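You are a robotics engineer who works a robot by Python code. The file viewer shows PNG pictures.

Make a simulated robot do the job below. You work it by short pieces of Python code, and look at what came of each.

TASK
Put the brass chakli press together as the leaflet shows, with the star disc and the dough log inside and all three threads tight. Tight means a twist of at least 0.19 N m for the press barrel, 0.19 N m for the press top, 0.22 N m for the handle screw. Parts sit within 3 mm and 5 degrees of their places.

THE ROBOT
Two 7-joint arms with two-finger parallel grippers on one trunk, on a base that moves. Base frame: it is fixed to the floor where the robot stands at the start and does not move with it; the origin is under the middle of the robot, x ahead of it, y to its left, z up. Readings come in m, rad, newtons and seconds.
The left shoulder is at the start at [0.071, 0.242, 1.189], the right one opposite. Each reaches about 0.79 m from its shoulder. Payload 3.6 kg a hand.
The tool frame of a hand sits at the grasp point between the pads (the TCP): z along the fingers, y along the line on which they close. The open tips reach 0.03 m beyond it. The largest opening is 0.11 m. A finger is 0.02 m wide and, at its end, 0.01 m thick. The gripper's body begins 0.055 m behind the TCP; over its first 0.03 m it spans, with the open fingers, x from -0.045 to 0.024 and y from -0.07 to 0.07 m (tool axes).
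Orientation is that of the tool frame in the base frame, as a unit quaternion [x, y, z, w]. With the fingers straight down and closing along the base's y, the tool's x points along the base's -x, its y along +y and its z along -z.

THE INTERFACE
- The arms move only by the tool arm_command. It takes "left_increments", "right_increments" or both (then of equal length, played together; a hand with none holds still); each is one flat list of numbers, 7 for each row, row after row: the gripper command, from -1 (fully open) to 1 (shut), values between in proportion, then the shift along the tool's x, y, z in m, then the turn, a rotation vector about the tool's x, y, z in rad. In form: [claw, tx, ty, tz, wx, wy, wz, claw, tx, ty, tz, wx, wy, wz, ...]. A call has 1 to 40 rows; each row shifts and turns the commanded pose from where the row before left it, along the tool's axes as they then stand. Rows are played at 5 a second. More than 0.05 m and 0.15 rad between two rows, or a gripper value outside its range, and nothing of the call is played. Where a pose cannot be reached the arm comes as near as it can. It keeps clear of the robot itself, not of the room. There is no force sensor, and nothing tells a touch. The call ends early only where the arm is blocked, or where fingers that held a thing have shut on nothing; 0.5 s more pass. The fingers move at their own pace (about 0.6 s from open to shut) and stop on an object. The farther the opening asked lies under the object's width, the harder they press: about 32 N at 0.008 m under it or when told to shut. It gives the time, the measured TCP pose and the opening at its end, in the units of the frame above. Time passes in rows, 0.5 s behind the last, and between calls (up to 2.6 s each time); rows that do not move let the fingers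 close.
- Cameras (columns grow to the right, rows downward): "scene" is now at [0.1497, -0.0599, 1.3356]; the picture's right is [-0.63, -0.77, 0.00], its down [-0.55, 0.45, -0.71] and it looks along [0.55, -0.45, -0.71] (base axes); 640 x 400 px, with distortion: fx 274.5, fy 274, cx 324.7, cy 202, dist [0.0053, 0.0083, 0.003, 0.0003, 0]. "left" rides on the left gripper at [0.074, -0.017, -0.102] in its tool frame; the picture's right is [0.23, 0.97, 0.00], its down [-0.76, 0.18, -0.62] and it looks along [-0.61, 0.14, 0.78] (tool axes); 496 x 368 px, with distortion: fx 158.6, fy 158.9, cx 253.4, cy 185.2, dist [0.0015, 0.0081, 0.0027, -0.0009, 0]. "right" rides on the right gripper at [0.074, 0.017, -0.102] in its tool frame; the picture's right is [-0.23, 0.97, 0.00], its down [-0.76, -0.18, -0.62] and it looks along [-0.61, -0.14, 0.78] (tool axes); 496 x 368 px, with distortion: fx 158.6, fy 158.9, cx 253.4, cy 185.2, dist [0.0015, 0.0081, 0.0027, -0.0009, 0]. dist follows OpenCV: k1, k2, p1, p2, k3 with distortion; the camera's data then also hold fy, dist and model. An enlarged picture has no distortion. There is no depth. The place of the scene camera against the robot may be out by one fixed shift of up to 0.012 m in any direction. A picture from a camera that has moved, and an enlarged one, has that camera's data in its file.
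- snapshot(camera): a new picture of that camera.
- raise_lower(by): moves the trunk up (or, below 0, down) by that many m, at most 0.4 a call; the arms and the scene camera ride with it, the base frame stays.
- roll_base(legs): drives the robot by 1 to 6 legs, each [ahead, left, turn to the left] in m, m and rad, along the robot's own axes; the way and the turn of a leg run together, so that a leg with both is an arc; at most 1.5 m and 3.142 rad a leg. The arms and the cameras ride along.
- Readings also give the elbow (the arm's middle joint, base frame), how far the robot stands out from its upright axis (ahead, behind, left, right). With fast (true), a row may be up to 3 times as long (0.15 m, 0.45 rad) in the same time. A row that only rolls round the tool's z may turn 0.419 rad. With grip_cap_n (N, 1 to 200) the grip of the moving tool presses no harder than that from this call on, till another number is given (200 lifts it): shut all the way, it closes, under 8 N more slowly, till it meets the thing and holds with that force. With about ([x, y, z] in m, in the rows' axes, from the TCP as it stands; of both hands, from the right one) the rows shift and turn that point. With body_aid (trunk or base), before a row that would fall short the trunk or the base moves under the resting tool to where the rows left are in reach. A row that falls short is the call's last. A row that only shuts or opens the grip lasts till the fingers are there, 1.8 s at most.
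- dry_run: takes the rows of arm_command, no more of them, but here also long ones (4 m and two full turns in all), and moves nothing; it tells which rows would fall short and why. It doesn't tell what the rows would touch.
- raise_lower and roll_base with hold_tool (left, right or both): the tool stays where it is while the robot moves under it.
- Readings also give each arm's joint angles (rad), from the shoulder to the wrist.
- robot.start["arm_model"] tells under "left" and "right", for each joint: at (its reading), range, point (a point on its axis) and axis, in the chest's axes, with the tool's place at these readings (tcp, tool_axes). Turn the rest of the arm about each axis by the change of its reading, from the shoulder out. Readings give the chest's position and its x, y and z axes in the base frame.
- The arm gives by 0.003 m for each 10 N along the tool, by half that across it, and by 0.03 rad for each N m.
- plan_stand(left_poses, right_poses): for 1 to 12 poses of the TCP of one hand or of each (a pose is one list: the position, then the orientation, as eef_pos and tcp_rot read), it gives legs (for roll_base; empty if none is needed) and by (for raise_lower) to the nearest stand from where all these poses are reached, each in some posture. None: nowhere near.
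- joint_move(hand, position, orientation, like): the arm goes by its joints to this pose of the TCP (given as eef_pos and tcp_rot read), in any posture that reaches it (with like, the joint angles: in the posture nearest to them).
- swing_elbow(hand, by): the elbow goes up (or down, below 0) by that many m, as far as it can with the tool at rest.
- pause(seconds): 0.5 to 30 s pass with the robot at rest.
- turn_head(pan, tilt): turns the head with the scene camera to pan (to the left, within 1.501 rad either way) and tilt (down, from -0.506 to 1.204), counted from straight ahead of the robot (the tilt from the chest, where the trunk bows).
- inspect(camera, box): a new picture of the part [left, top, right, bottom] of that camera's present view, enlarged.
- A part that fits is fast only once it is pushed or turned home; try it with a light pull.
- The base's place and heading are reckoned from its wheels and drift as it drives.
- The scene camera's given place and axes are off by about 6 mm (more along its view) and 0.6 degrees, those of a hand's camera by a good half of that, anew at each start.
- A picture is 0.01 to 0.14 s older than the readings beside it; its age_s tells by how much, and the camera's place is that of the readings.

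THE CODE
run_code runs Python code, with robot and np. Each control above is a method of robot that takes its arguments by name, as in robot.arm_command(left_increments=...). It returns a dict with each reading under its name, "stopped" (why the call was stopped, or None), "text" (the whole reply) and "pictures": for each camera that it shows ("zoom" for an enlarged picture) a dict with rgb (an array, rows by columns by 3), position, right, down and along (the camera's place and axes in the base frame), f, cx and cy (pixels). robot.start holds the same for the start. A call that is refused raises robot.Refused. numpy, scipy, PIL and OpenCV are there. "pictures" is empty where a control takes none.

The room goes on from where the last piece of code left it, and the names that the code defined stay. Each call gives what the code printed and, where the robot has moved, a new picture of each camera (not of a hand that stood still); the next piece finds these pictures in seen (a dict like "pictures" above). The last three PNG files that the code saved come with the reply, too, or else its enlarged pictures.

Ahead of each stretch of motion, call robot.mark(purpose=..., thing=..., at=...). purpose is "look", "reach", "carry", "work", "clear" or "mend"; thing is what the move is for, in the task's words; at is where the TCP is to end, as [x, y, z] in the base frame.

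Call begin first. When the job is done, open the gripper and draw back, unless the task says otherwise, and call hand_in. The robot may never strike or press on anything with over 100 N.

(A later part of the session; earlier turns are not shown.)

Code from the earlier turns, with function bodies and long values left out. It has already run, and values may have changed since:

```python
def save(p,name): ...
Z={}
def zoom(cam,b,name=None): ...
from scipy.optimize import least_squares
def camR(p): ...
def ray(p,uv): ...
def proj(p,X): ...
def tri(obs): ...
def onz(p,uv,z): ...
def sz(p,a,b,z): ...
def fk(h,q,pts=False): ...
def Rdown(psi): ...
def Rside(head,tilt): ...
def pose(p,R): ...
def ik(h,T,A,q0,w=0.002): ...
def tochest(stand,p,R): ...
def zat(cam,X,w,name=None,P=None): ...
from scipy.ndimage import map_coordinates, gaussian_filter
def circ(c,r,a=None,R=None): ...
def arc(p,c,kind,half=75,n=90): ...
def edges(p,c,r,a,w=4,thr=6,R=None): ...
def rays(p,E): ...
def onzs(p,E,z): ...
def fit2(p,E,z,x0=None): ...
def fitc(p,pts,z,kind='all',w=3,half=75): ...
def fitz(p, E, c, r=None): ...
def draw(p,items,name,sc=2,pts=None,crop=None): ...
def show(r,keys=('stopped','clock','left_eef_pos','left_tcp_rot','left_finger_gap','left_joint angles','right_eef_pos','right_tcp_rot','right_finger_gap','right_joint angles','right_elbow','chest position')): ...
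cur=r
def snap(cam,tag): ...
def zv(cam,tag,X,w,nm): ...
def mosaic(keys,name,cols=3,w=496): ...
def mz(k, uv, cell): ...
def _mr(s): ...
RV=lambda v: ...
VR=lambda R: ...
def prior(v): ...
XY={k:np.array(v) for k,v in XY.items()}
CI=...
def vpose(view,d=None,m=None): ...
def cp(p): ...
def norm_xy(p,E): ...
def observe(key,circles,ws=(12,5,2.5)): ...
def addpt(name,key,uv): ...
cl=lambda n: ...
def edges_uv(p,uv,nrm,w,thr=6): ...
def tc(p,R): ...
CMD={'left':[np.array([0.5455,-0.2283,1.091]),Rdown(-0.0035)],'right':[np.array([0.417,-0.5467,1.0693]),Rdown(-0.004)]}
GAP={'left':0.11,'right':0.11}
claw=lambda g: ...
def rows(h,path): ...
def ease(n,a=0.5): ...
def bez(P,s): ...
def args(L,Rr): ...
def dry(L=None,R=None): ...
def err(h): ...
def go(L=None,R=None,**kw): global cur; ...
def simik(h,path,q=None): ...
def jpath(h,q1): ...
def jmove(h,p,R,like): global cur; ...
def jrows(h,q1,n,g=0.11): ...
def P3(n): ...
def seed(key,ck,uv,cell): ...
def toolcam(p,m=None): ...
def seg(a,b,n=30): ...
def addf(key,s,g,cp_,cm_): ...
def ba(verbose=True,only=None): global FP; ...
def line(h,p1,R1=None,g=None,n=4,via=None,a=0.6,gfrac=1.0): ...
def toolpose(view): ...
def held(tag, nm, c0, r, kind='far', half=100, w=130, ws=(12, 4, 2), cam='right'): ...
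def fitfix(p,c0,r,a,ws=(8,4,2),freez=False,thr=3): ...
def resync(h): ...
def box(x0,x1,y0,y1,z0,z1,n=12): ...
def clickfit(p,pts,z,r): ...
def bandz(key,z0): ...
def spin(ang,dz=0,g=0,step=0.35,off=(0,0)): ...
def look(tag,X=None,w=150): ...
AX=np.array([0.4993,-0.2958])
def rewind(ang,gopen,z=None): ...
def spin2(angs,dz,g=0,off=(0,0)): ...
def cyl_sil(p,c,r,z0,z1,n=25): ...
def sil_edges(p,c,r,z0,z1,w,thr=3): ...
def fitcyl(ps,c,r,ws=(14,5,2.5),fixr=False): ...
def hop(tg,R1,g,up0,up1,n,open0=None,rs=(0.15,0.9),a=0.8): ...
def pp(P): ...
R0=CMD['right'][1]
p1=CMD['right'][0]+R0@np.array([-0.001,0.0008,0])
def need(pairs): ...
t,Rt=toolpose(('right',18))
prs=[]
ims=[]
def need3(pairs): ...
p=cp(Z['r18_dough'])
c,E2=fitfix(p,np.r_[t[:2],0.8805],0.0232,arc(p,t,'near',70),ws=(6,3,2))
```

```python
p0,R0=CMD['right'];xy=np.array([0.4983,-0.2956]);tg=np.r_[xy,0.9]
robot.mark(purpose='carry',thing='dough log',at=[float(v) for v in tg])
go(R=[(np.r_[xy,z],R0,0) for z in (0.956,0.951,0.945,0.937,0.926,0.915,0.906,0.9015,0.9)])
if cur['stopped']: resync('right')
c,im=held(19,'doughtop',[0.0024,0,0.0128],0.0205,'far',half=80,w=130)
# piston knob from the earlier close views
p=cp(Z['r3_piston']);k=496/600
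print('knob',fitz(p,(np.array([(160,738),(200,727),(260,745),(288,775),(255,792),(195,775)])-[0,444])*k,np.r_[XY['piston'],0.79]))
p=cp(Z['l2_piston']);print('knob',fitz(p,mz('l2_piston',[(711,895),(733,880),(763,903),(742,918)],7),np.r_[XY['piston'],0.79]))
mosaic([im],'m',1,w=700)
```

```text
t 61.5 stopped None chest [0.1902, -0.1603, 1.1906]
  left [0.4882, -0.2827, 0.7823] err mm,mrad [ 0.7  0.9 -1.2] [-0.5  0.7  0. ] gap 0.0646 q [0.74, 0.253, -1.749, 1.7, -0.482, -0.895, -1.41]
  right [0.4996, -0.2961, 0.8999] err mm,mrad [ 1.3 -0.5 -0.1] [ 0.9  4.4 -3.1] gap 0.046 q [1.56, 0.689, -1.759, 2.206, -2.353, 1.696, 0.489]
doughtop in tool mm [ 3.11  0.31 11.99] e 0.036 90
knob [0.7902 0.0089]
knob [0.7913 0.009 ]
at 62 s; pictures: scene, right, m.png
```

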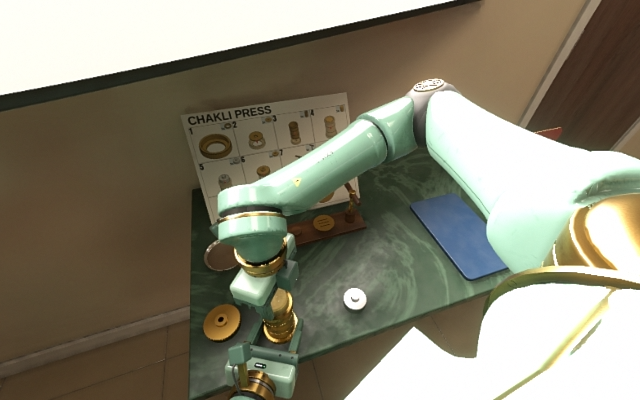

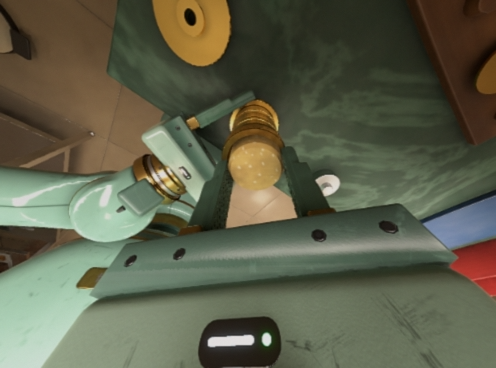

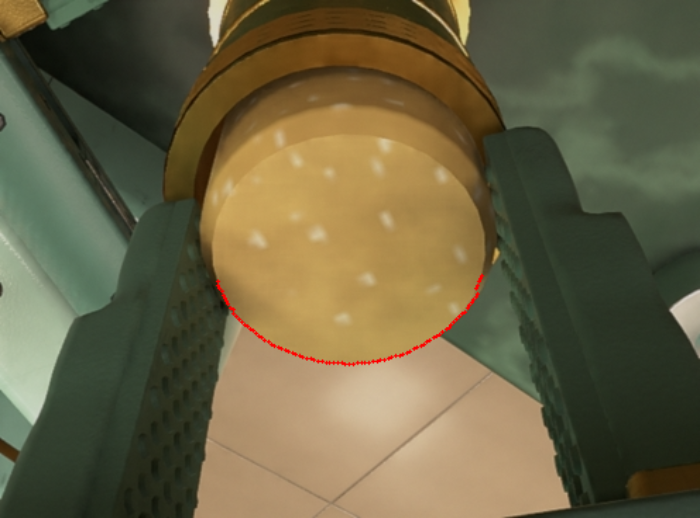

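```python
p0,R0=CMD['right']
robot.mark(purpose='clear',thing='dough log',at=[float(v) for v in p0])
go(R=[(p0,R0,0.056)])
if cur['stopped']: resync('right')
tg=np.r_[XY['piston']-[0.0005,0],0.8125]
Rp=hop(tg,Rdown(-2.1),0.034,0.92,0.90,12,a=0.5,rs=(0.3,0.95));pp(Rp)
snap('right',20);zv('right',20,np.r_[XY['press'],0.85],110,'in')
if 'every row' in dry(R=Rp):
    robot.mark(purpose='reach',thing='piston',at=[float(v) for v in tg])
    go(R=Rp)
    if cur['stopped']: resync('right')
    for h in ['left','right','scene']: snap(h,21)
    zv('right',21,P3('piston'),110,'piston');zv('scene',21,P3('press'),106,'press');zv('left',21,P3('piston')+[0,0,.01],82,'piston')
    mosaic(['r20_in','s21_press',draw(cp(Z['r21_piston']),[circ(np.r_[XY['piston'],0.791],0.009),circ(P3('piston'),0.024)],None,2),'l21_piston'],'m',2,w=800)
    t,Rt=toolpose(('right',21));p=cp(Z['r21_piston']);c,E=fitfix(p,P3('piston'),0.0239,arc(p,t,'far',50),ws=(8,3,2));print(t,Rt.T@(c-t)*1e3)
```

```text
t 62.9 stopped None chest [0.1902, -0.1603, 1.1906]
  left [0.4881, -0.2828, 0.7823] err mm,mrad [ 0.6  0.8 -1.2] [-0.5  0.7  0. ] gap 0.0646 q [0.74, 0.253, -1.749, 1.7, -0.482, -0.895, -1.41]
  right [0.499, -0.2966, 0.9012] err mm,mrad [ 0.7 -1.   1.2] [ 0.9  4.4 -3.1] gap 0.056 q [1.559, 0.686, -1.759, 2.206, -2.354, 1.696, 0.492]
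[[ 0.4982 -0.2958  0.9046  0.056 ]
 [ 0.4975 -0.2978  0.9092  0.056 ]
 [ 0.4948 -0.3046  0.9123  0.056 ]
 [ 0.4892 -0.3192  0.9132  0.056 ]
 [ 0.4805 -0.3421  0.9113  0.0511]
 [ 0.4697 -0.3703  0.9066  0.0458]
 [ 0.4588 -0.3985  0.899   0.0406]
 [ 0.4501 -0.4213  0.888   0.0355]
 [ 0.4445 -0.436   0.8731  0.034 ]
 [ 0.4418 -0.4428  0.8542  0.034 ]
 [ 0.4411 -0.4448  0.8329  0.034 ]
 [ 0.441  -0.445   0.8125  0.034 ]]
right_increments 12 max step 0.031 0.08
every row is in reach
t 65.8 stopped None chest [0.1899, -0.1604, 1.1907]
  left [0.488, -0.2827, 0.7823] err mm,mrad [ 0.5  0.9 -1.2] [-0.5  0.7  0. ] gap 0.0646 q [0.74, 0.253, -1.749, 1.7, -0.482, -0.894, -1.408]
  right [0.4388, -0.4463, 0.8123] err mm,mrad [-2.2 -1.3 -0.2] [ 1.7  1.  -1.6] gap 0.0349 q [1.426, 1.19, -2.014, 2.299, -2.546, 1.347, -0.157]
  fit mm [ 441.45 -446.    778.89] e 0.023 90
[ 0.44   -0.4474  0.8109] [ 1.9088  0.6955 31.959 ]
at 66 s; pictures: scene, right, m.png
```

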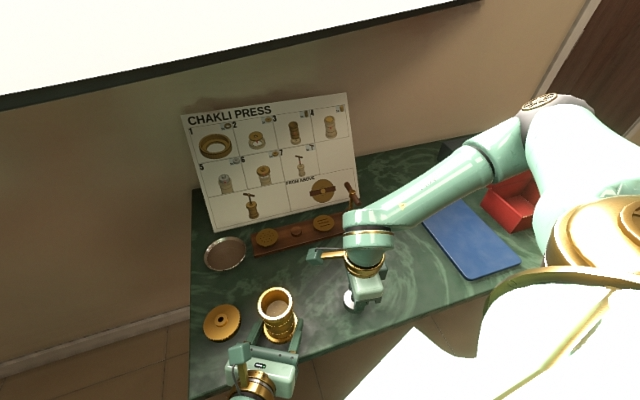

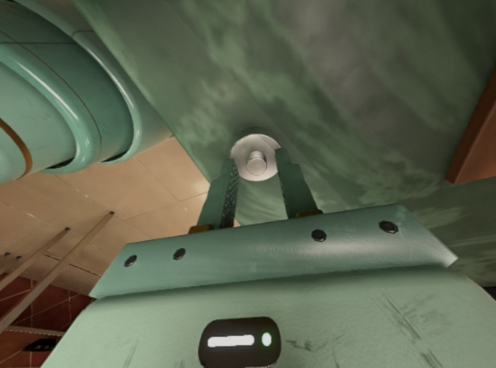

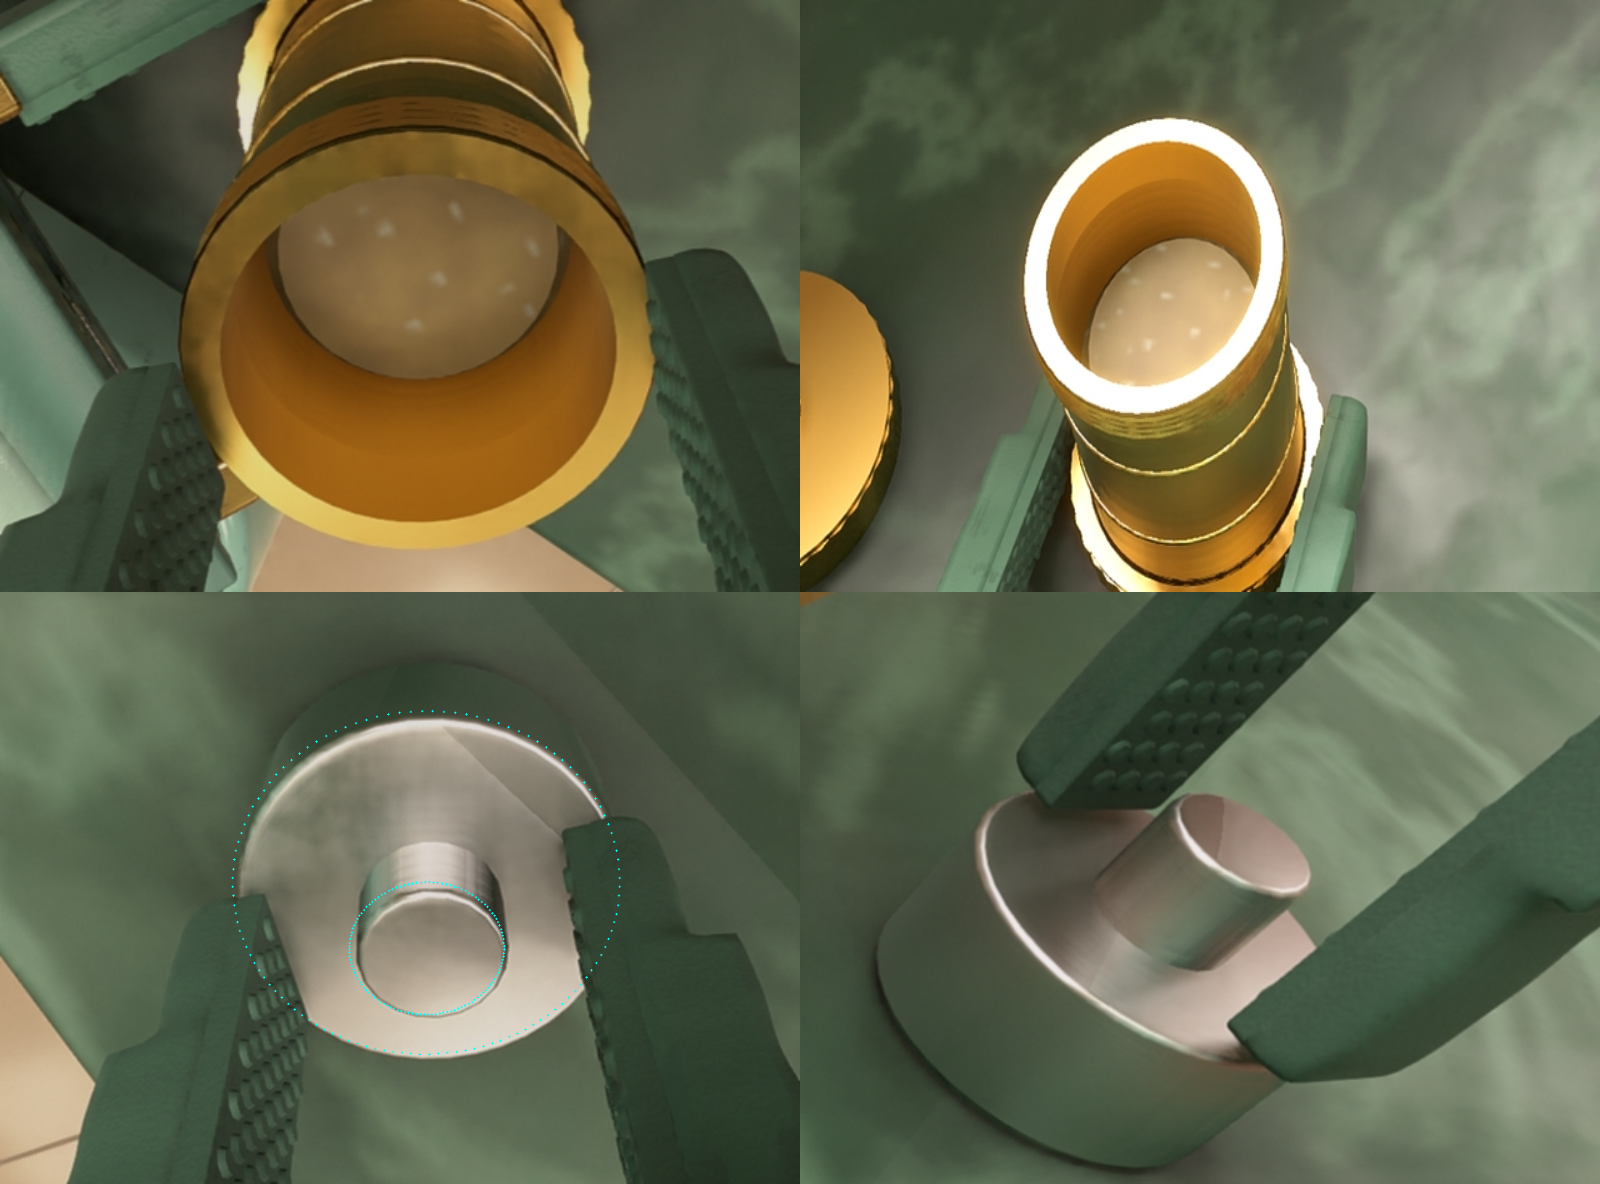

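```python
pr=cp(Z['r20_in']);q=dict(Z['s21_press']);q['view']=('scene',17);q=cp(q)
for a_,b_ in [((438,279),(1166,295)),((386,229),(1147,344))]:
    pass
cc,E=fitfix(pr,np.r_[XY['press'],0.833],0.0212,arc(pr,P3('press'),'far',70),ws=(8,3,2));b,_=fitfix(pr,P3('press'),0.0249,arc(pr,P3('press'),'all'));print('dough top',fitz(pr,E,np.r_[b[:2],0.833]))
R0=CMD['right'][1];p1=CMD['right'][0]+R0@np.array([0.0013,0.0004,-0.0003])
go(R=[(p1,R0,0.026),(p1,R0,0)],grip_cap_n=15)
if not cur['stopped'] and 0.013<cur['right_finger_gap']<0.02:
    tg=np.r_[XY['press']-[0.0005,0],0.867+0.007+0.052]
    Rp=hop(tg,Rdown(-1.5),0,0.955,0.955,13,a=0.6);pp(Rp)
    if 'every row' in dry(R=Rp):
        robot.mark(purpose='carry',thing='piston',at=[float(v) for v in tg])
        go(R=Rp)
        for h in ['left','right','scene']: snap(h,22)
        X=np.r_[XY['press'],0.875];zv('right',22,X,100,'p');zv('scene',22,X,106,'p');zv('left',22,X,220,'p')
        mosaic(['r22_p','s22_p','l22_p'],'m',2,w=900)
```

```text
fit mm [ 498.96 -296.62  833.  ] e 0.042 90
  fit mm [ 499.33 -296.25  867.  ] e 0.05 180
dough top [0.8346 0.0208]
t 67.3 stopped None chest [0.19, -0.1603, 1.1907]
  left [0.488, -0.2827, 0.7823] err mm,mrad [ 0.5  0.9 -1.2] [-0.5  0.7  0. ] gap 0.0646 q [0.74, 0.253, -1.749, 1.7, -0.482, -0.894, -1.408]
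  right [0.4413, -0.4454, 0.8131] err mm,mrad [-0.7 -1.3  0.3] [ 0.3 -4.5 -1.6] gap 0.0173 q [1.426, 1.183, -2.012, 2.3, -2.555, 1.356, -0.15]
[[ 0.4421 -0.444   0.8396  0.    ]
 [ 0.4425 -0.4428  0.8709  0.    ]
 [ 0.4443 -0.4382  0.9001  0.    ]
 [ 0.4484 -0.4273  0.9231  0.    ]
 [ 0.4555 -0.4087  0.9386  0.    ]
 [ 0.4651 -0.3836  0.9473  0.    ]
 [ 0.4757 -0.356   0.9509  0.    ]
 [ 0.4853 -0.331   0.9509  0.    ]
 [ 0.4924 -0.3124  0.9483  0.    ]
 [ 0.4965 -0.3015  0.9438  0.    ]
 [ 0.4983 -0.2969  0.9379  0.    ]
 [ 0.4987 -0.2957  0.9315  0.    ]
 [ 0.4988 -0.2956  0.926   0.    ]]
right_increments 13 max step 0.031 0.08
every row is in reach
t 70.3 stopped None chest [0.1901, -0.1603, 1.1908]
  left [0.488, -0.2828, 0.7823] err mm,mrad [ 0.5  0.8 -1.2] [-0.5  0.7  0. ] gap 0.0646 q [0.74, 0.253, -1.749, 1.698, -0.483, -0.894, -1.408]
  right [0.4983, -0.2949, 0.9264] err mm,mrad [-0.5  0.7  0.4] [-0.1  2.8 -4.3] gap 0.0172 q [1.735, 0.67, -1.861, 2.234, -2.208, 1.604, -0.539]
at 70 s; pictures: scene, right, m.png
```

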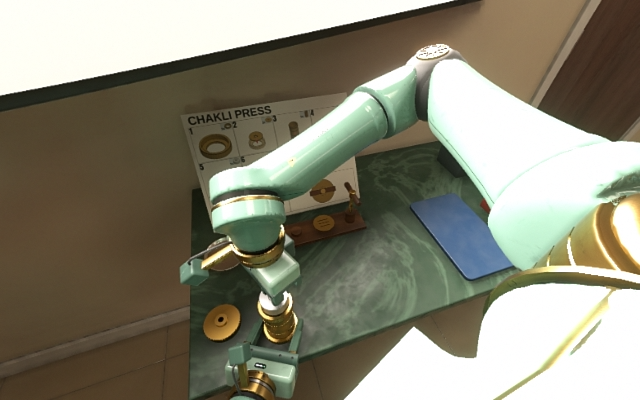

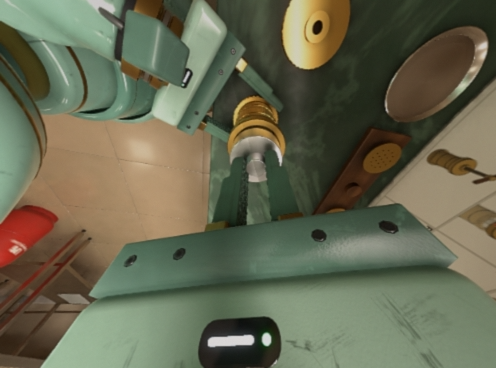

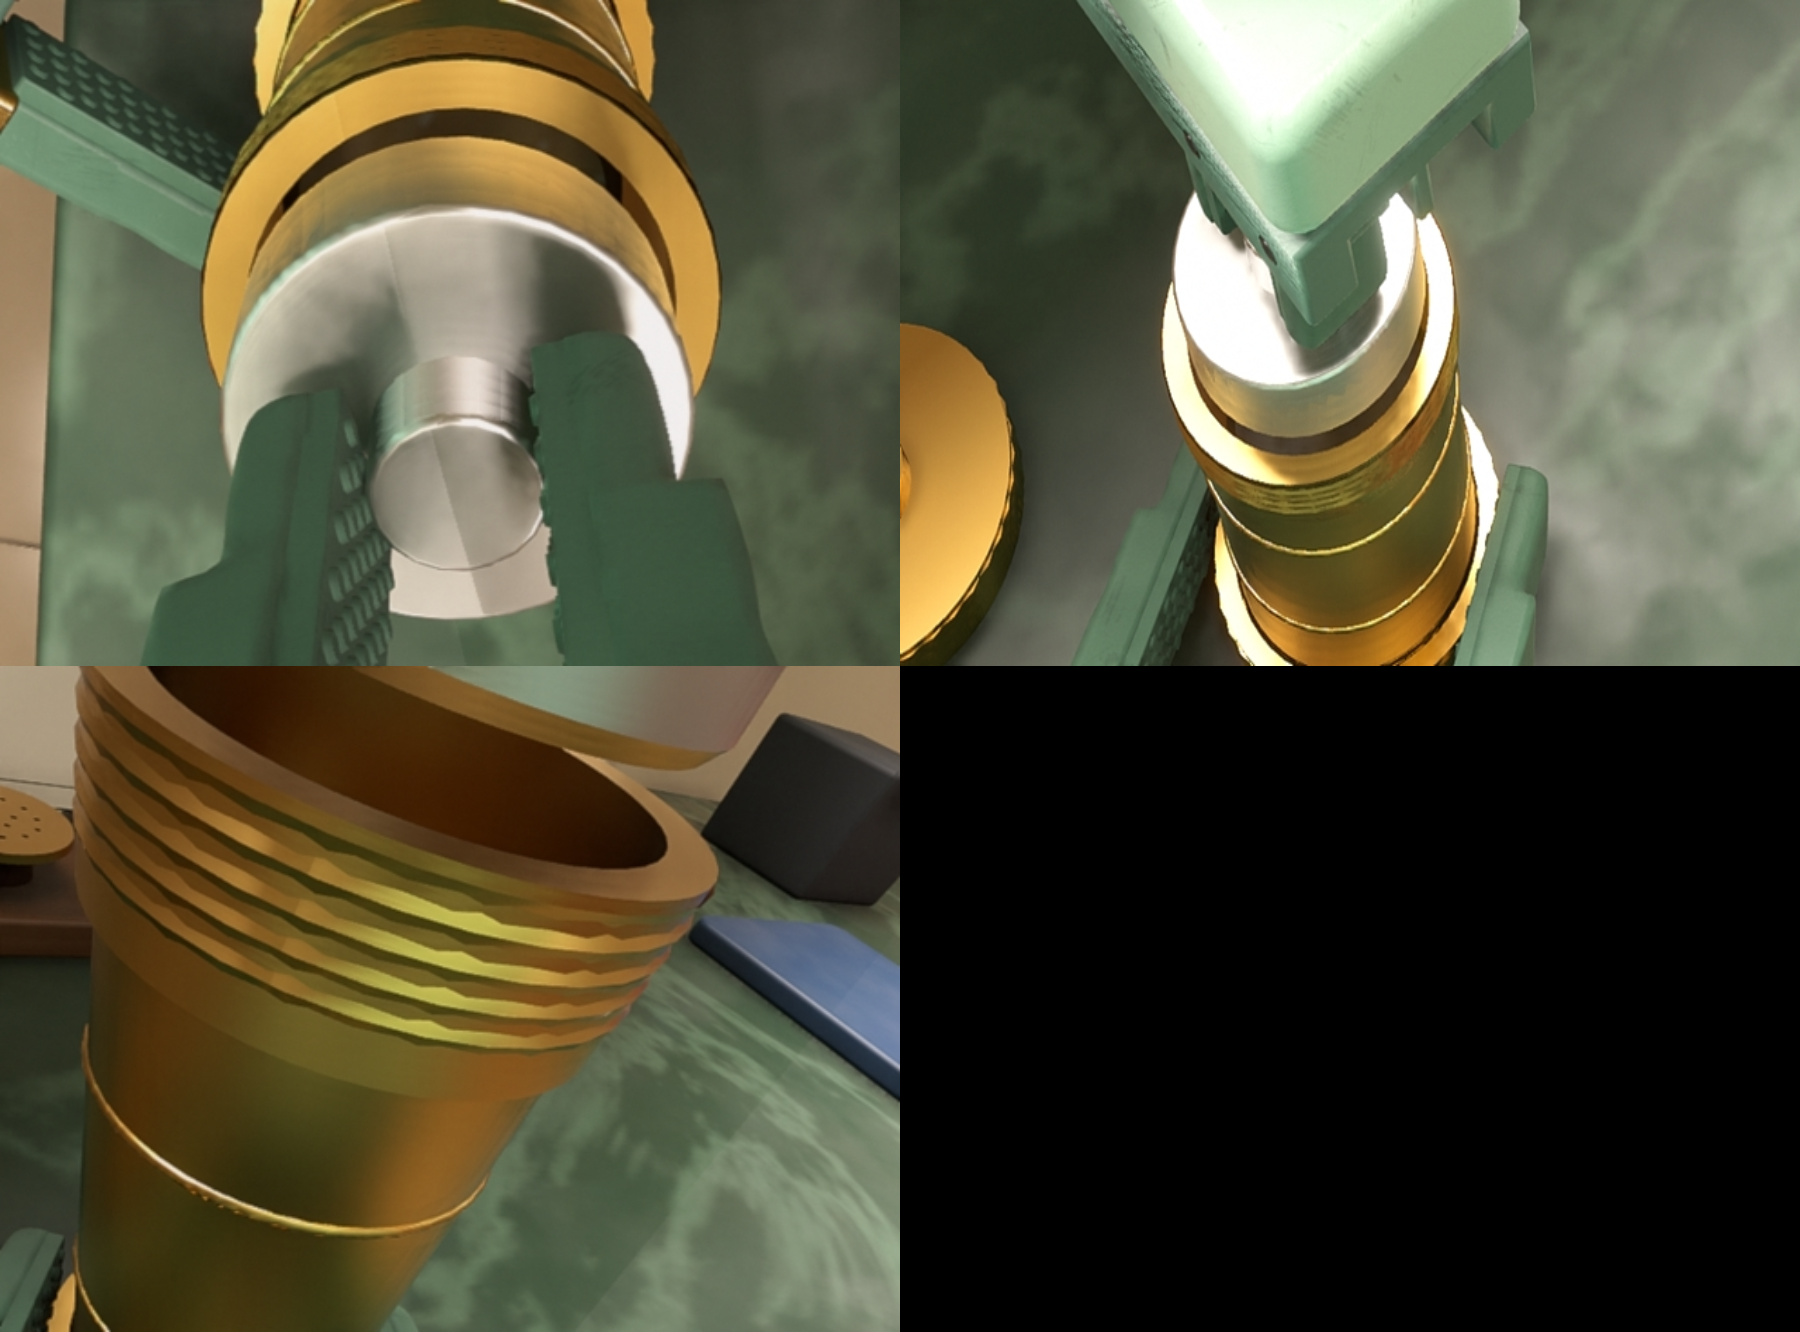

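```python
t,Rt=toolpose(('right',22));prs=[];ims=[];k=496/900
for key,pts,o in [('r22_p',[(262,250),(320,182),(460,137),(580,172),(650,245)],(0,0)),('s22_p',[(1200,380),(1240,428),(1300,441),(1370,408),(1415,335)],(900,0))]:
    p=cp(Z[key]);Hh,W=p['rgb'].shape[:2];b,E=fitfix(p,P3('press'),CI[('press','in')][1],arc(p,P3('press'),'near',65),ws=(5,3,2))
    c=clickfit(p,(np.array(pts)-o)*[W/900,Hh/666],0.8755,0.0241);c,E2=fitfix(p,c,0.0241,arc(p,t,'near',60),ws=(2,1.5))
    prs.append((p['position'],b,c));ims.append(draw(p,[],None,1,np.r_[E,E2]))
sh=need3(prs);need(prs);print(t);mosaic(ims,'m',2,w=700)
p=toolcam(Z['r22_p']);c,E=fitfix(p,[0,0,0.021],0.0087,arc(p,np.zeros(3),'far',60),ws=(6,3,2))
```

```text
fit mm [ 498.73 -296.07  867.  ] e 0.016 90
  fit mm [ 498.16 -295.31  875.5 ] e 0.018 90
  fit mm [ 498.79 -295.36  867.  ] e 0.035 90
  fit mm [ 497.31 -295.01  875.5 ] e 0.026 90
need mm [ 0.7052 -0.0502] dz -1.5420076041073632 res [0.0825]
  lateral [ 0.9921 -0.1258] 0.6626426896125609 along 0.6888201643439121
  lateral [0.3158 0.9488] 0.13684271670572812 along 1.5196910477327368
need mm [ 0.6584 -0.075 ]
[ 0.4983 -0.296   0.9254]
  fit mm [-0.13 -0.24 21.  ] e 0.047 90
at 70 s; pictures: m.png
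```

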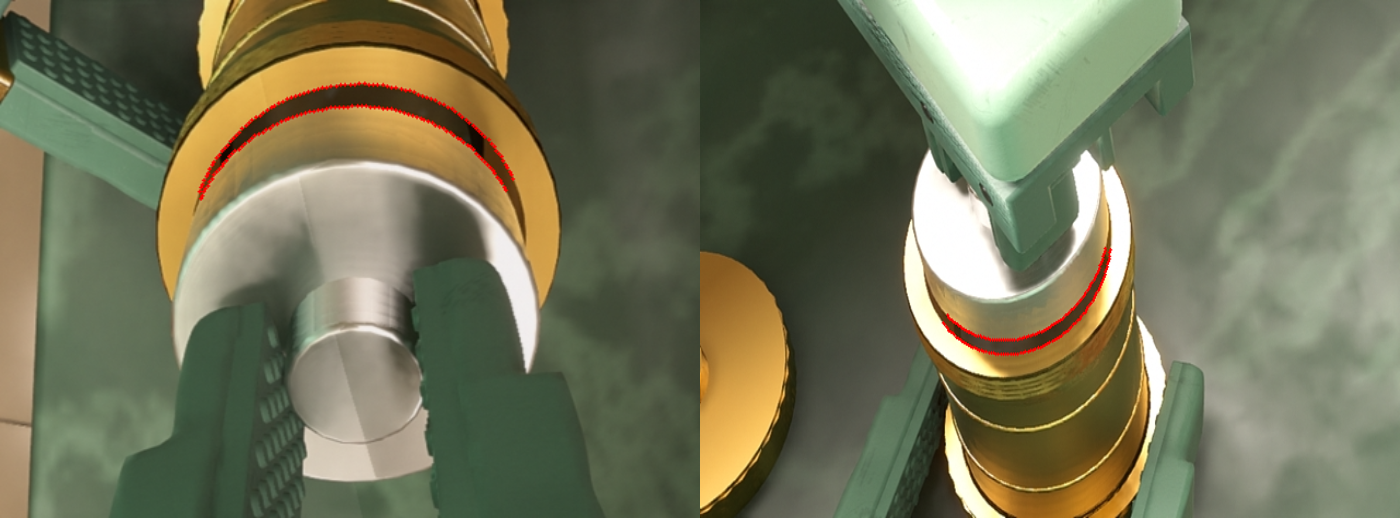

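```python
p0,R0=CMD['right'];xy=p0[:2]+[0.0002,0.0003];tg=np.r_[xy,0.887]
robot.mark(purpose='carry',thing='piston',at=[float(v) for v in tg])
go(R=[(np.r_[xy,z],R0,0) for z in (0.9235,0.92,0.916,0.91,0.902,0.895,0.89,0.887)])
if cur['stopped']: resync('right')
else:
    robot.mark(purpose='clear',thing='piston',at=[float(v) for v in tg])
    go(R=[(tg,R0,0.0225)])
    if cur['stopped']: resync('right')
for h in ['left','right','scene']: snap(h,23)
X=np.r_[XY['press'],0.865];zv('right',23,X,110,'p');zv('scene',23,X,106,'p');zv('left',23,X,220,'p')
mosaic(['r23_p','s23_p','l23_p'],'m',3,w=640)
```

```text
t 72.2 stopped None chest [0.1901, -0.1604, 1.1908]
  left [0.4879, -0.2828, 0.7823] err mm,mrad [ 0.4  0.8 -1.2] [0.7 3.2 0.2] gap 0.0646 q [0.74, 0.253, -1.749, 1.7, -0.482, -0.894, -1.408]
  right [0.4991, -0.2952, 0.8865] err mm,mrad [ 0.1  0.1 -0.5] [ 1.3  4.3 -1.5] gap 0.0172 q [1.653, 0.653, -1.909, 2.189, -2.286, 1.545, -0.517]
t 72.8 stopped None chest [0.19, -0.1604, 1.1908]
  left [0.4879, -0.2828, 0.7823] err mm,mrad [ 0.4  0.8 -1.2] [0.7 3.2 0.2] gap 0.0646 q [0.74, 0.253, -1.749, 1.698, -0.482, -0.894, -1.408]
  right [0.4991, -0.295, 0.8864] err mm,mrad [ 0.1  0.3 -0.6] [ 1.3  4.3 -1.5] gap 0.0222 q [1.653, 0.651, -1.909, 2.187, -2.286, 1.545, -0.517]
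at 73 s; pictures: scene, right, m.png
```

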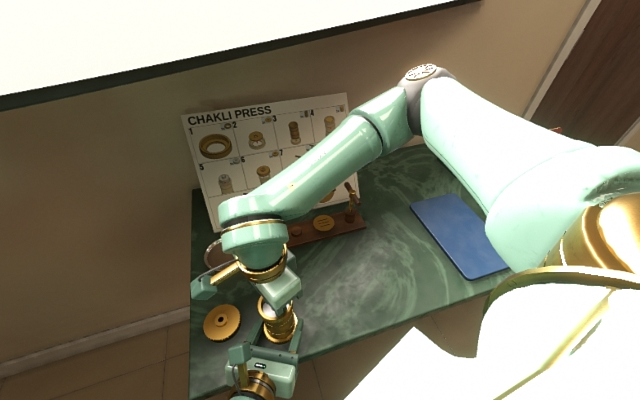

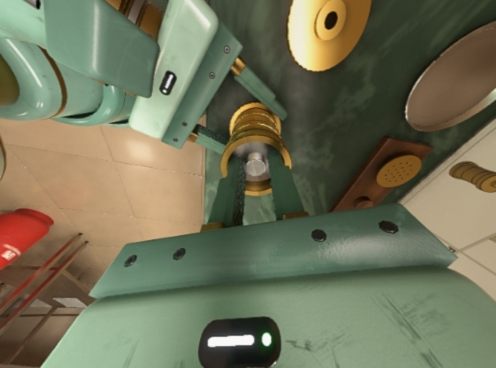

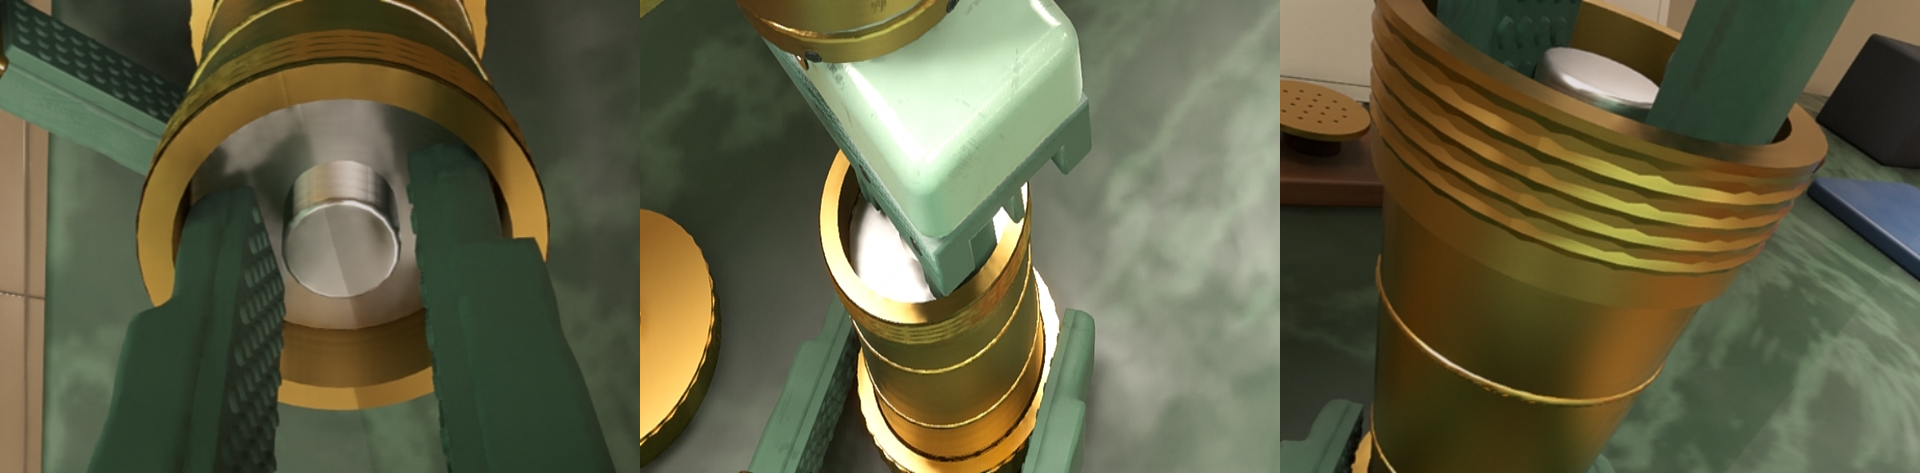

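```python
from scipy.interpolate import PchipInterpolator
def route(P,R1,g1,n,rs=(0.2,0.8),gs=(0.2,0.6),a=0.7):
    # smooth path through way points, timed by arc length
    p0,R0=CMD['right'];g0=GAP['right'];P=np.array([p0]+list(P));L=np.r_[0,np.cumsum(np.linalg.norm(np.diff(P,axis=0),axis=1))];f=PchipInterpolator(L/L[-1],P);rv=VR(R0.T@R1)
    cl_=lambda s,r:float(np.clip((s-r[0])/(r[1]-r[0]),0,1))
    return [(f(s),R0@RV(rv*cl_((i+1)/n,rs)),g0+(g1-g0)*cl_(s,gs)) for i,s in enumerate(ease(n,a))]
p0=CMD['right'][0];tg=np.r_[XY['top'],0.7945];d=np.r_[XY['top']-p0[:2],0]
Rp=route([np.r_[p0[:2],0.905],p0+0.2*d+[0,0,0.033],p0+0.65*d+[0,0,0.028],p0+0.94*d+[0,0,0.003],np.r_[XY['top'],0.85],tg],Rdown(-0.95),0.083,14,rs=(0.25,0.65),gs=(0.22,0.6));pp(Rp)
if 'every row' in dry(R=Rp):
    robot.mark(purpose='reach',thing='press top',at=[float(v) for v in tg])
    go(R=Rp)
    if cur['stopped']: resync('right')
    for h in ['left','right','scene']: snap(h,24)
    zv('right',24,P3('top'),110,'top');zv('left',24,P3('top'),170,'top');zv('scene',24,P3('press'),106,'press')
    im=observe('r24_top',cl('top'),ws=(14,3,2));t,Rt=toolpose(('right',24));p=cp(Z['r24_top']);c,E=fitfix(p,P3('top'),0.0055,arc(p,t,'all'),ws=(12,3,2));print(t,Rt.T@(c-t)*1e3)
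    mosaic([im,'l24_top','s24_press'],'m',3,w=640)
```

```text
[[ 0.499  -0.2953  0.8955  0.0225]
 [ 0.4991 -0.2952  0.906   0.0225]
 [ 0.507  -0.2865  0.9167  0.0225]
 [ 0.5197 -0.2726  0.9199  0.0232]
 [ 0.5339 -0.257   0.9185  0.037 ]
 [ 0.5489 -0.2407  0.9155  0.0518]
 [ 0.5636 -0.2246  0.9067  0.0671]
 [ 0.574  -0.2131  0.8901  0.0824]
 [ 0.5777 -0.2091  0.8695  0.083 ]
 [ 0.5789 -0.2078  0.848   0.083 ]
 [ 0.5789 -0.2078  0.8296  0.083 ]
 [ 0.5789 -0.2078  0.8141  0.083 ]
 [ 0.5789 -0.2078  0.8021  0.083 ]
 [ 0.5789 -0.2078  0.7945  0.083 ]]
right_increments 14 max step 0.024 0.098
every row is in reach
t 76.0 stopped None chest [0.19, -0.1603, 1.1908]
  left [0.4879, -0.2828, 0.7823] err mm,mrad [ 0.4  0.8 -1.2] [0.7 3.2 0.2] gap 0.0646 q [0.74, 0.253, -1.749, 1.698, -0.482, -0.894, -1.408]
  right [0.5785, -0.207, 0.7942] err mm,mrad [-0.4  0.8 -0.3] [-0.9  2.7 -1.4] gap 0.0824 q [1.506, 0.257, -1.972, 1.576, -2.168, 1.33, -1.157]
r24_top ('top', 'hole') shift mm [-0.43 -0.24] r 5.46 n 180 e 0.007
  fit mm [ 578.44 -208.01  783.77] e 0.036 180
[ 0.5784 -0.2076  0.7932] [-0.3496 -0.1422  9.4153]
at 76 s; pictures: scene, right, m.png
```

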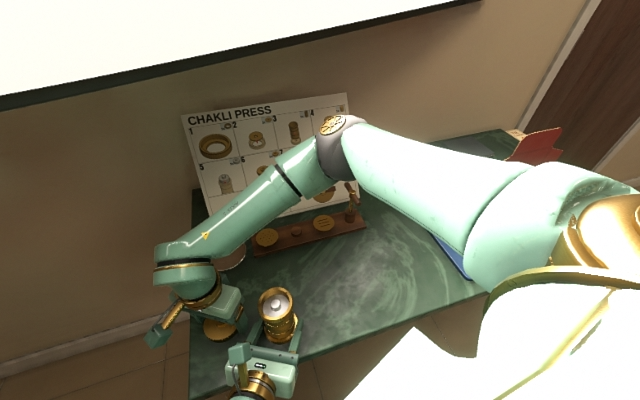

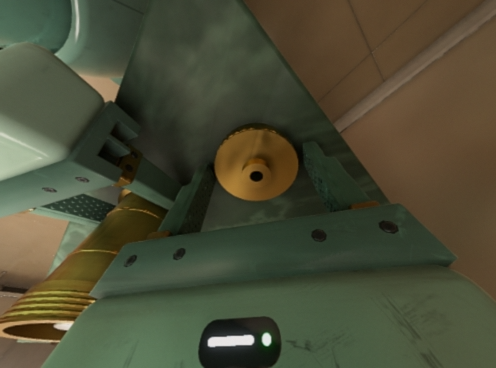

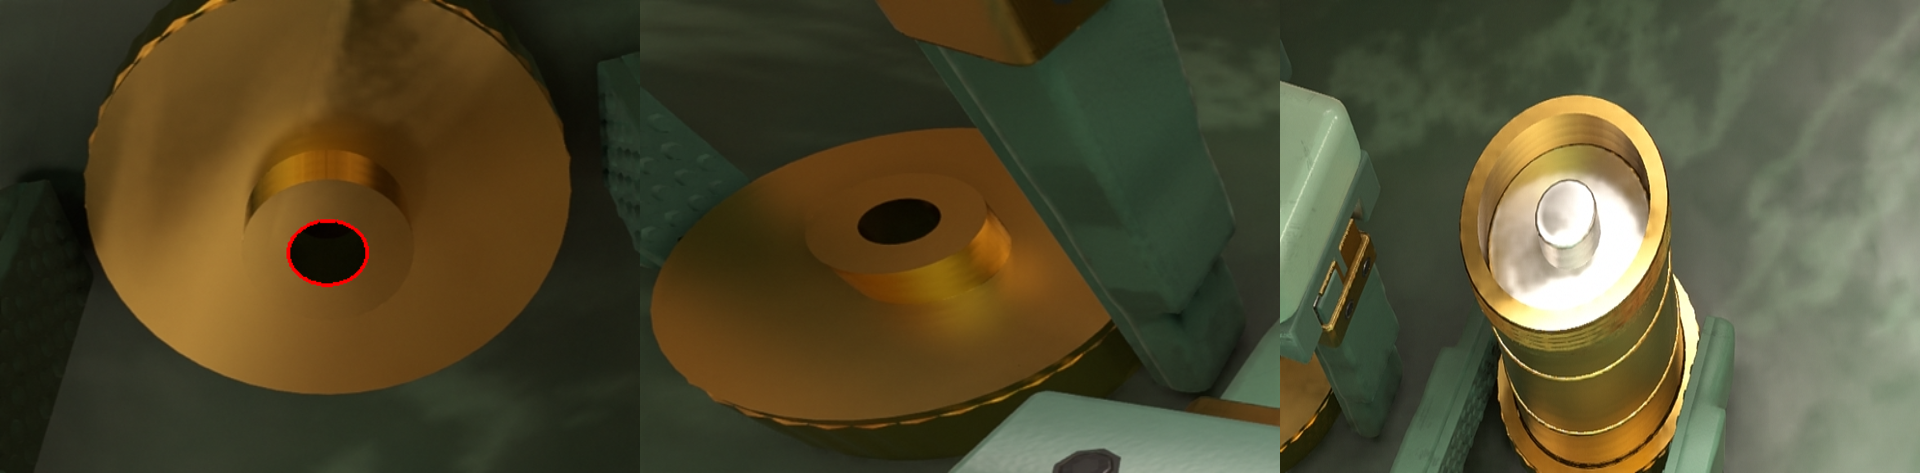

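```python
ba(False);q=dict(Z['s24_press']);q['view']=('scene',17);fitfix(cp(q),P3('press'),0.0299,arc(cp(q),P3('press'),'far',90))
p1,R0=CMD['right']
go(R=[(p1,R0,0)],grip_cap_n=20)
if not cur['stopped'] and 0.064<cur['right_finger_gap']<0.073:
    p0=CMD['right'][0];AX=np.array([0.4991,-0.2954]);tg=np.r_[AX,0.9065];d=np.r_[AX-p0[:2],0];b=np.r_[p0[:2],0]
    Rp=route([b+[0,0,0.85],b+0.08*d+[0,0,0.895],b+0.35*d+[0,0,0.922],b+0.7*d+[0,0,0.925],b+0.95*d+[0,0,0.916],tg],Rdown(1.0),0,20,rs=(0.3,0.99),a=0.5);pp(Rp)
    if 'every row' in dry(R=Rp):
        robot.mark(purpose='carry',thing='press top',at=[float(v) for v in tg])
        go(R=Rp)
        for h in ['left','right','scene']: snap(h,25)
        X=np.r_[XY['press'],0.865];zv('right',25,X,130,'p');zv('scene',25,X-[0,0,0.02],120,'p');zv('left',25,X,260,'p')
        mosaic(['r25_p','s25_p','l25_p'],'m',2,w=900)
```

```text
cost 44.3
  fit mm [ 498.88 -295.38  867.  ] e 0.041 90
t 77.0 stopped None chest [0.1902, -0.1603, 1.1908]
  left [0.4878, -0.2828, 0.7823] err mm,mrad [ 0.3  0.8 -1.2] [0.7 3.2 0.2] gap 0.0646 q [0.74, 0.253, -1.749, 1.7, -0.482, -0.894, -1.408]
  right [0.5783, -0.2065, 0.794] err mm,mrad [-0.6  1.3 -0.5] [-0.9  2.7 -1.4] gap 0.0696 q [1.506, 0.255, -1.972, 1.574, -2.166, 1.332, -1.157]
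[[ 0.5789 -0.2078  0.8011  0.    ]
 [ 0.5789 -0.2078  0.8092  0.    ]
 [ 0.5789 -0.2078  0.8186  0.    ]
 [ 0.5789 -0.2078  0.8292  0.    ]
 [ 0.5789 -0.2078  0.8407  0.    ]
 [ 0.5788 -0.2078  0.8531  0.    ]
 [ 0.5779 -0.2089  0.8667  0.    ]
 [ 0.5758 -0.2112  0.8807  0.    ]
 [ 0.5729 -0.2143  0.8933  0.    ]
 [ 0.5682 -0.2194  0.9048  0.    ]
 [ 0.5605 -0.228   0.9156  0.    ]
 [ 0.5519 -0.2374  0.9217  0.    ]
 [ 0.5434 -0.2467  0.9234  0.    ]
 [ 0.5343 -0.2567  0.9245  0.    ]
 [ 0.5257 -0.2662  0.925   0.    ]
 [ 0.5178 -0.2749  0.9243  0.    ]
 [ 0.5103 -0.283   0.9214  0.    ]
 [ 0.5047 -0.2893  0.9175  0.    ]
 [ 0.5012 -0.2931  0.9128  0.    ]
 [ 0.4991 -0.2954  0.9065  0.    ]]
right_increments 20 max step 0.016 0.141
every row is in reach
t 81.4 stopped None chest [0.1901, -0.1605, 1.1908]
  left [0.4878, -0.2828, 0.7823] err mm,mrad [ 0.3  0.8 -1.2] [-1.3  2.9 -1.5] gap 0.0646 q [0.74, 0.253, -1.749, 1.7, -0.482, -0.894, -1.408]
  right [0.499, -0.2965, 0.9074] err mm,mrad [-0.1 -1.1  0.9] [ 2.6  3.7 -2.9] gap 0.0696 q [1.979, 0.545, -2.203, 2.215, -2.019, 1.225, -2.854]
at 81 s; pictures: scene, right, m.png
```

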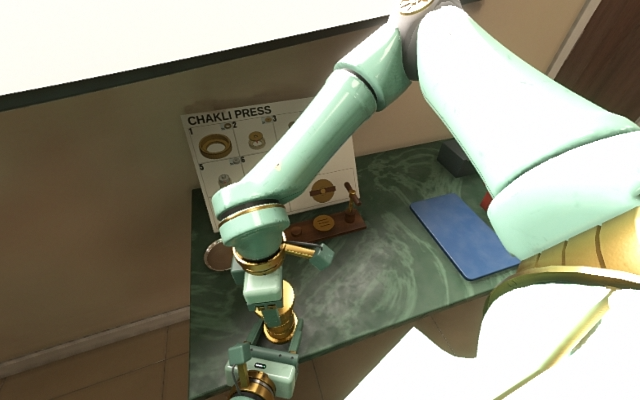

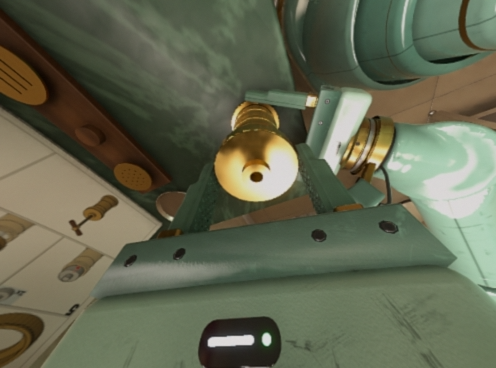

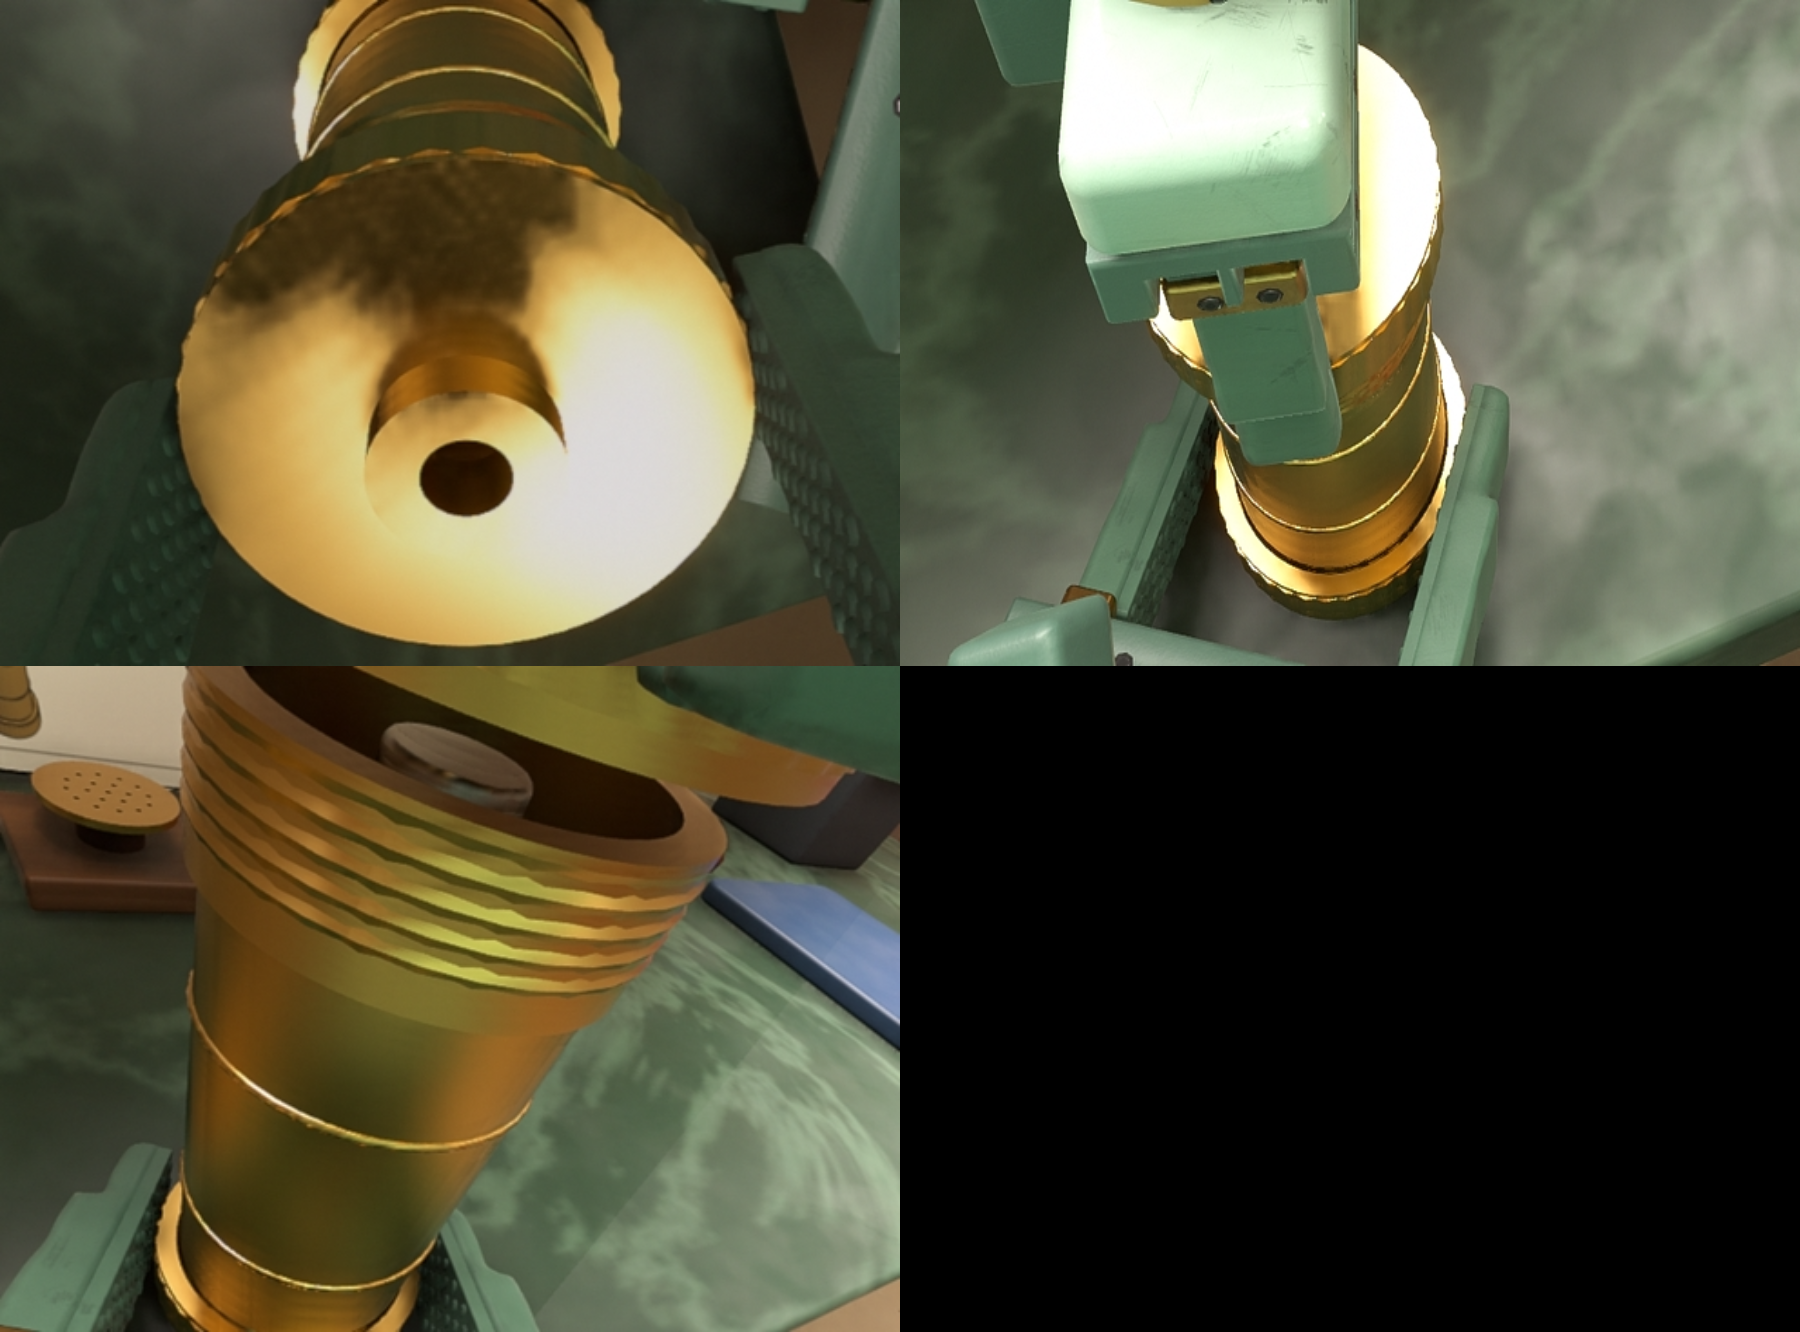

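```python
def ridgefit(p,c0,r,half=60,w=6):
    c=np.array(c0,float);im=gaussian_filter(p['rgb'].astype(float).sum(2),0.8);im=im-gaussian_filter(im,3)
    for ww in (w,3):
        a=arc(p,c,'near',half);uv=proj(p,circ(c,r,a));tg=proj(p,circ(c,r,a+1e-3))-uv;tg/=np.linalg.norm(tg,axis=1)[:,None];n=np.c_[tg[:,1],-tg[:,0]]
        s=np.arange(-ww,ww+.01,0.1);Q=uv[:,None]+s[None,:,None]*n[:,None];Vv=map_coordinates(im,[Q[...,1],Q[...,0]],order=3);E=Q[np.arange(len(uv)),Vv.argmax(1)]
        X=onzs(p,E,c[2])[:,:2];s=least_squares(lambda x:(np.linalg.norm(X-x,axis=1)-r)*1e3,c[:2],loss='cauchy',f_scale=0.1,x_scale=1e-3);c=np.r_[s.x,c[2]]
    print('  ridge',(c*1e3).round(2),np.median(abs(s.fun)).round(3));return c
# reference: band against rim in an earlier view
p=cp(Z['r20_in']);b0,_=fitfix(p,P3('press'),0.0249,arc(p,P3('press'),'all'));bd0=ridgefit(p,np.r_[b0[:2],0.834],0.0285)
d=b0[:2]-p['position'][:2];d/=np.linalg.norm(d);bias=d@(bd0-b0)[:2];print('bias along',bias*1e3,'lat',np.array([-d[1],d[0]])@(bd0-b0)[:2]*1e3)
t,Rt=toolpose(('right',25));p=cp(Z['r25_p']);bd=ridgefit(p,np.r_[AX,0.834],0.0285);d=bd[:2]-p['position'][:2];d/=np.linalg.norm(d);bd[:2]-=bias*d
h,E=fitfix(p,t-[0,0,0.0096],0.0055,arc(p,t,'all'));print('right cam need',(bd-h)*1e3)
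E=edges(p,h-[0,0,0.008],0.035,arc(p,t,'far',60),6);zr=fitz(p,E,h-[0,0,0.008]);print('face',zr)
q=dict(Z['s25_p']);q['view']=('scene',17);q=cp(q);a0=np.arctan2(*(q['position']-t)[[1,0]])
f_,E2=fitfix(q,np.r_[h[:2],zr[0]],zr[1],a0+np.radians(np.linspace(95,160,60)),ws=(5,3,2));print('scene need',(np.array([498.88,-295.38])-f_[:2]*1e3))
need([(p['position'],bd,h),(q['position'],np.array([.49888,-.29538]),f_)])
mosaic([draw(q,[],None,1,E2)],'m',1,w=700)
```

```text
fit mm [ 499.34 -296.26  867.  ] e 0.039 180
  ridge [ 498.89 -296.31  834.  ] 0.053
bias along 0.4346194130858401 lat -0.09501621427328193
  ridge [ 499.06 -295.72  834.  ] 0.084
  fit mm [ 499.72 -295.72  896.73] e 0.031 180
right cam need [ -0.9587  -0.3162 -62.7262]
face [0.8888 0.035 ]
  fit mm [ 499.52 -294.87  888.77] e 0.039 50
scene need [-0.6399 -0.5097]
  lateral [-0.7253  0.6885] 0.47758070425398325 along -0.8893595052680595
  lateral [0.3162 0.9487] -0.6858733848273959 along -0.4459111986492381
need mm [-1.0216 -0.3825]
at 81 s; pictures: m.png
```

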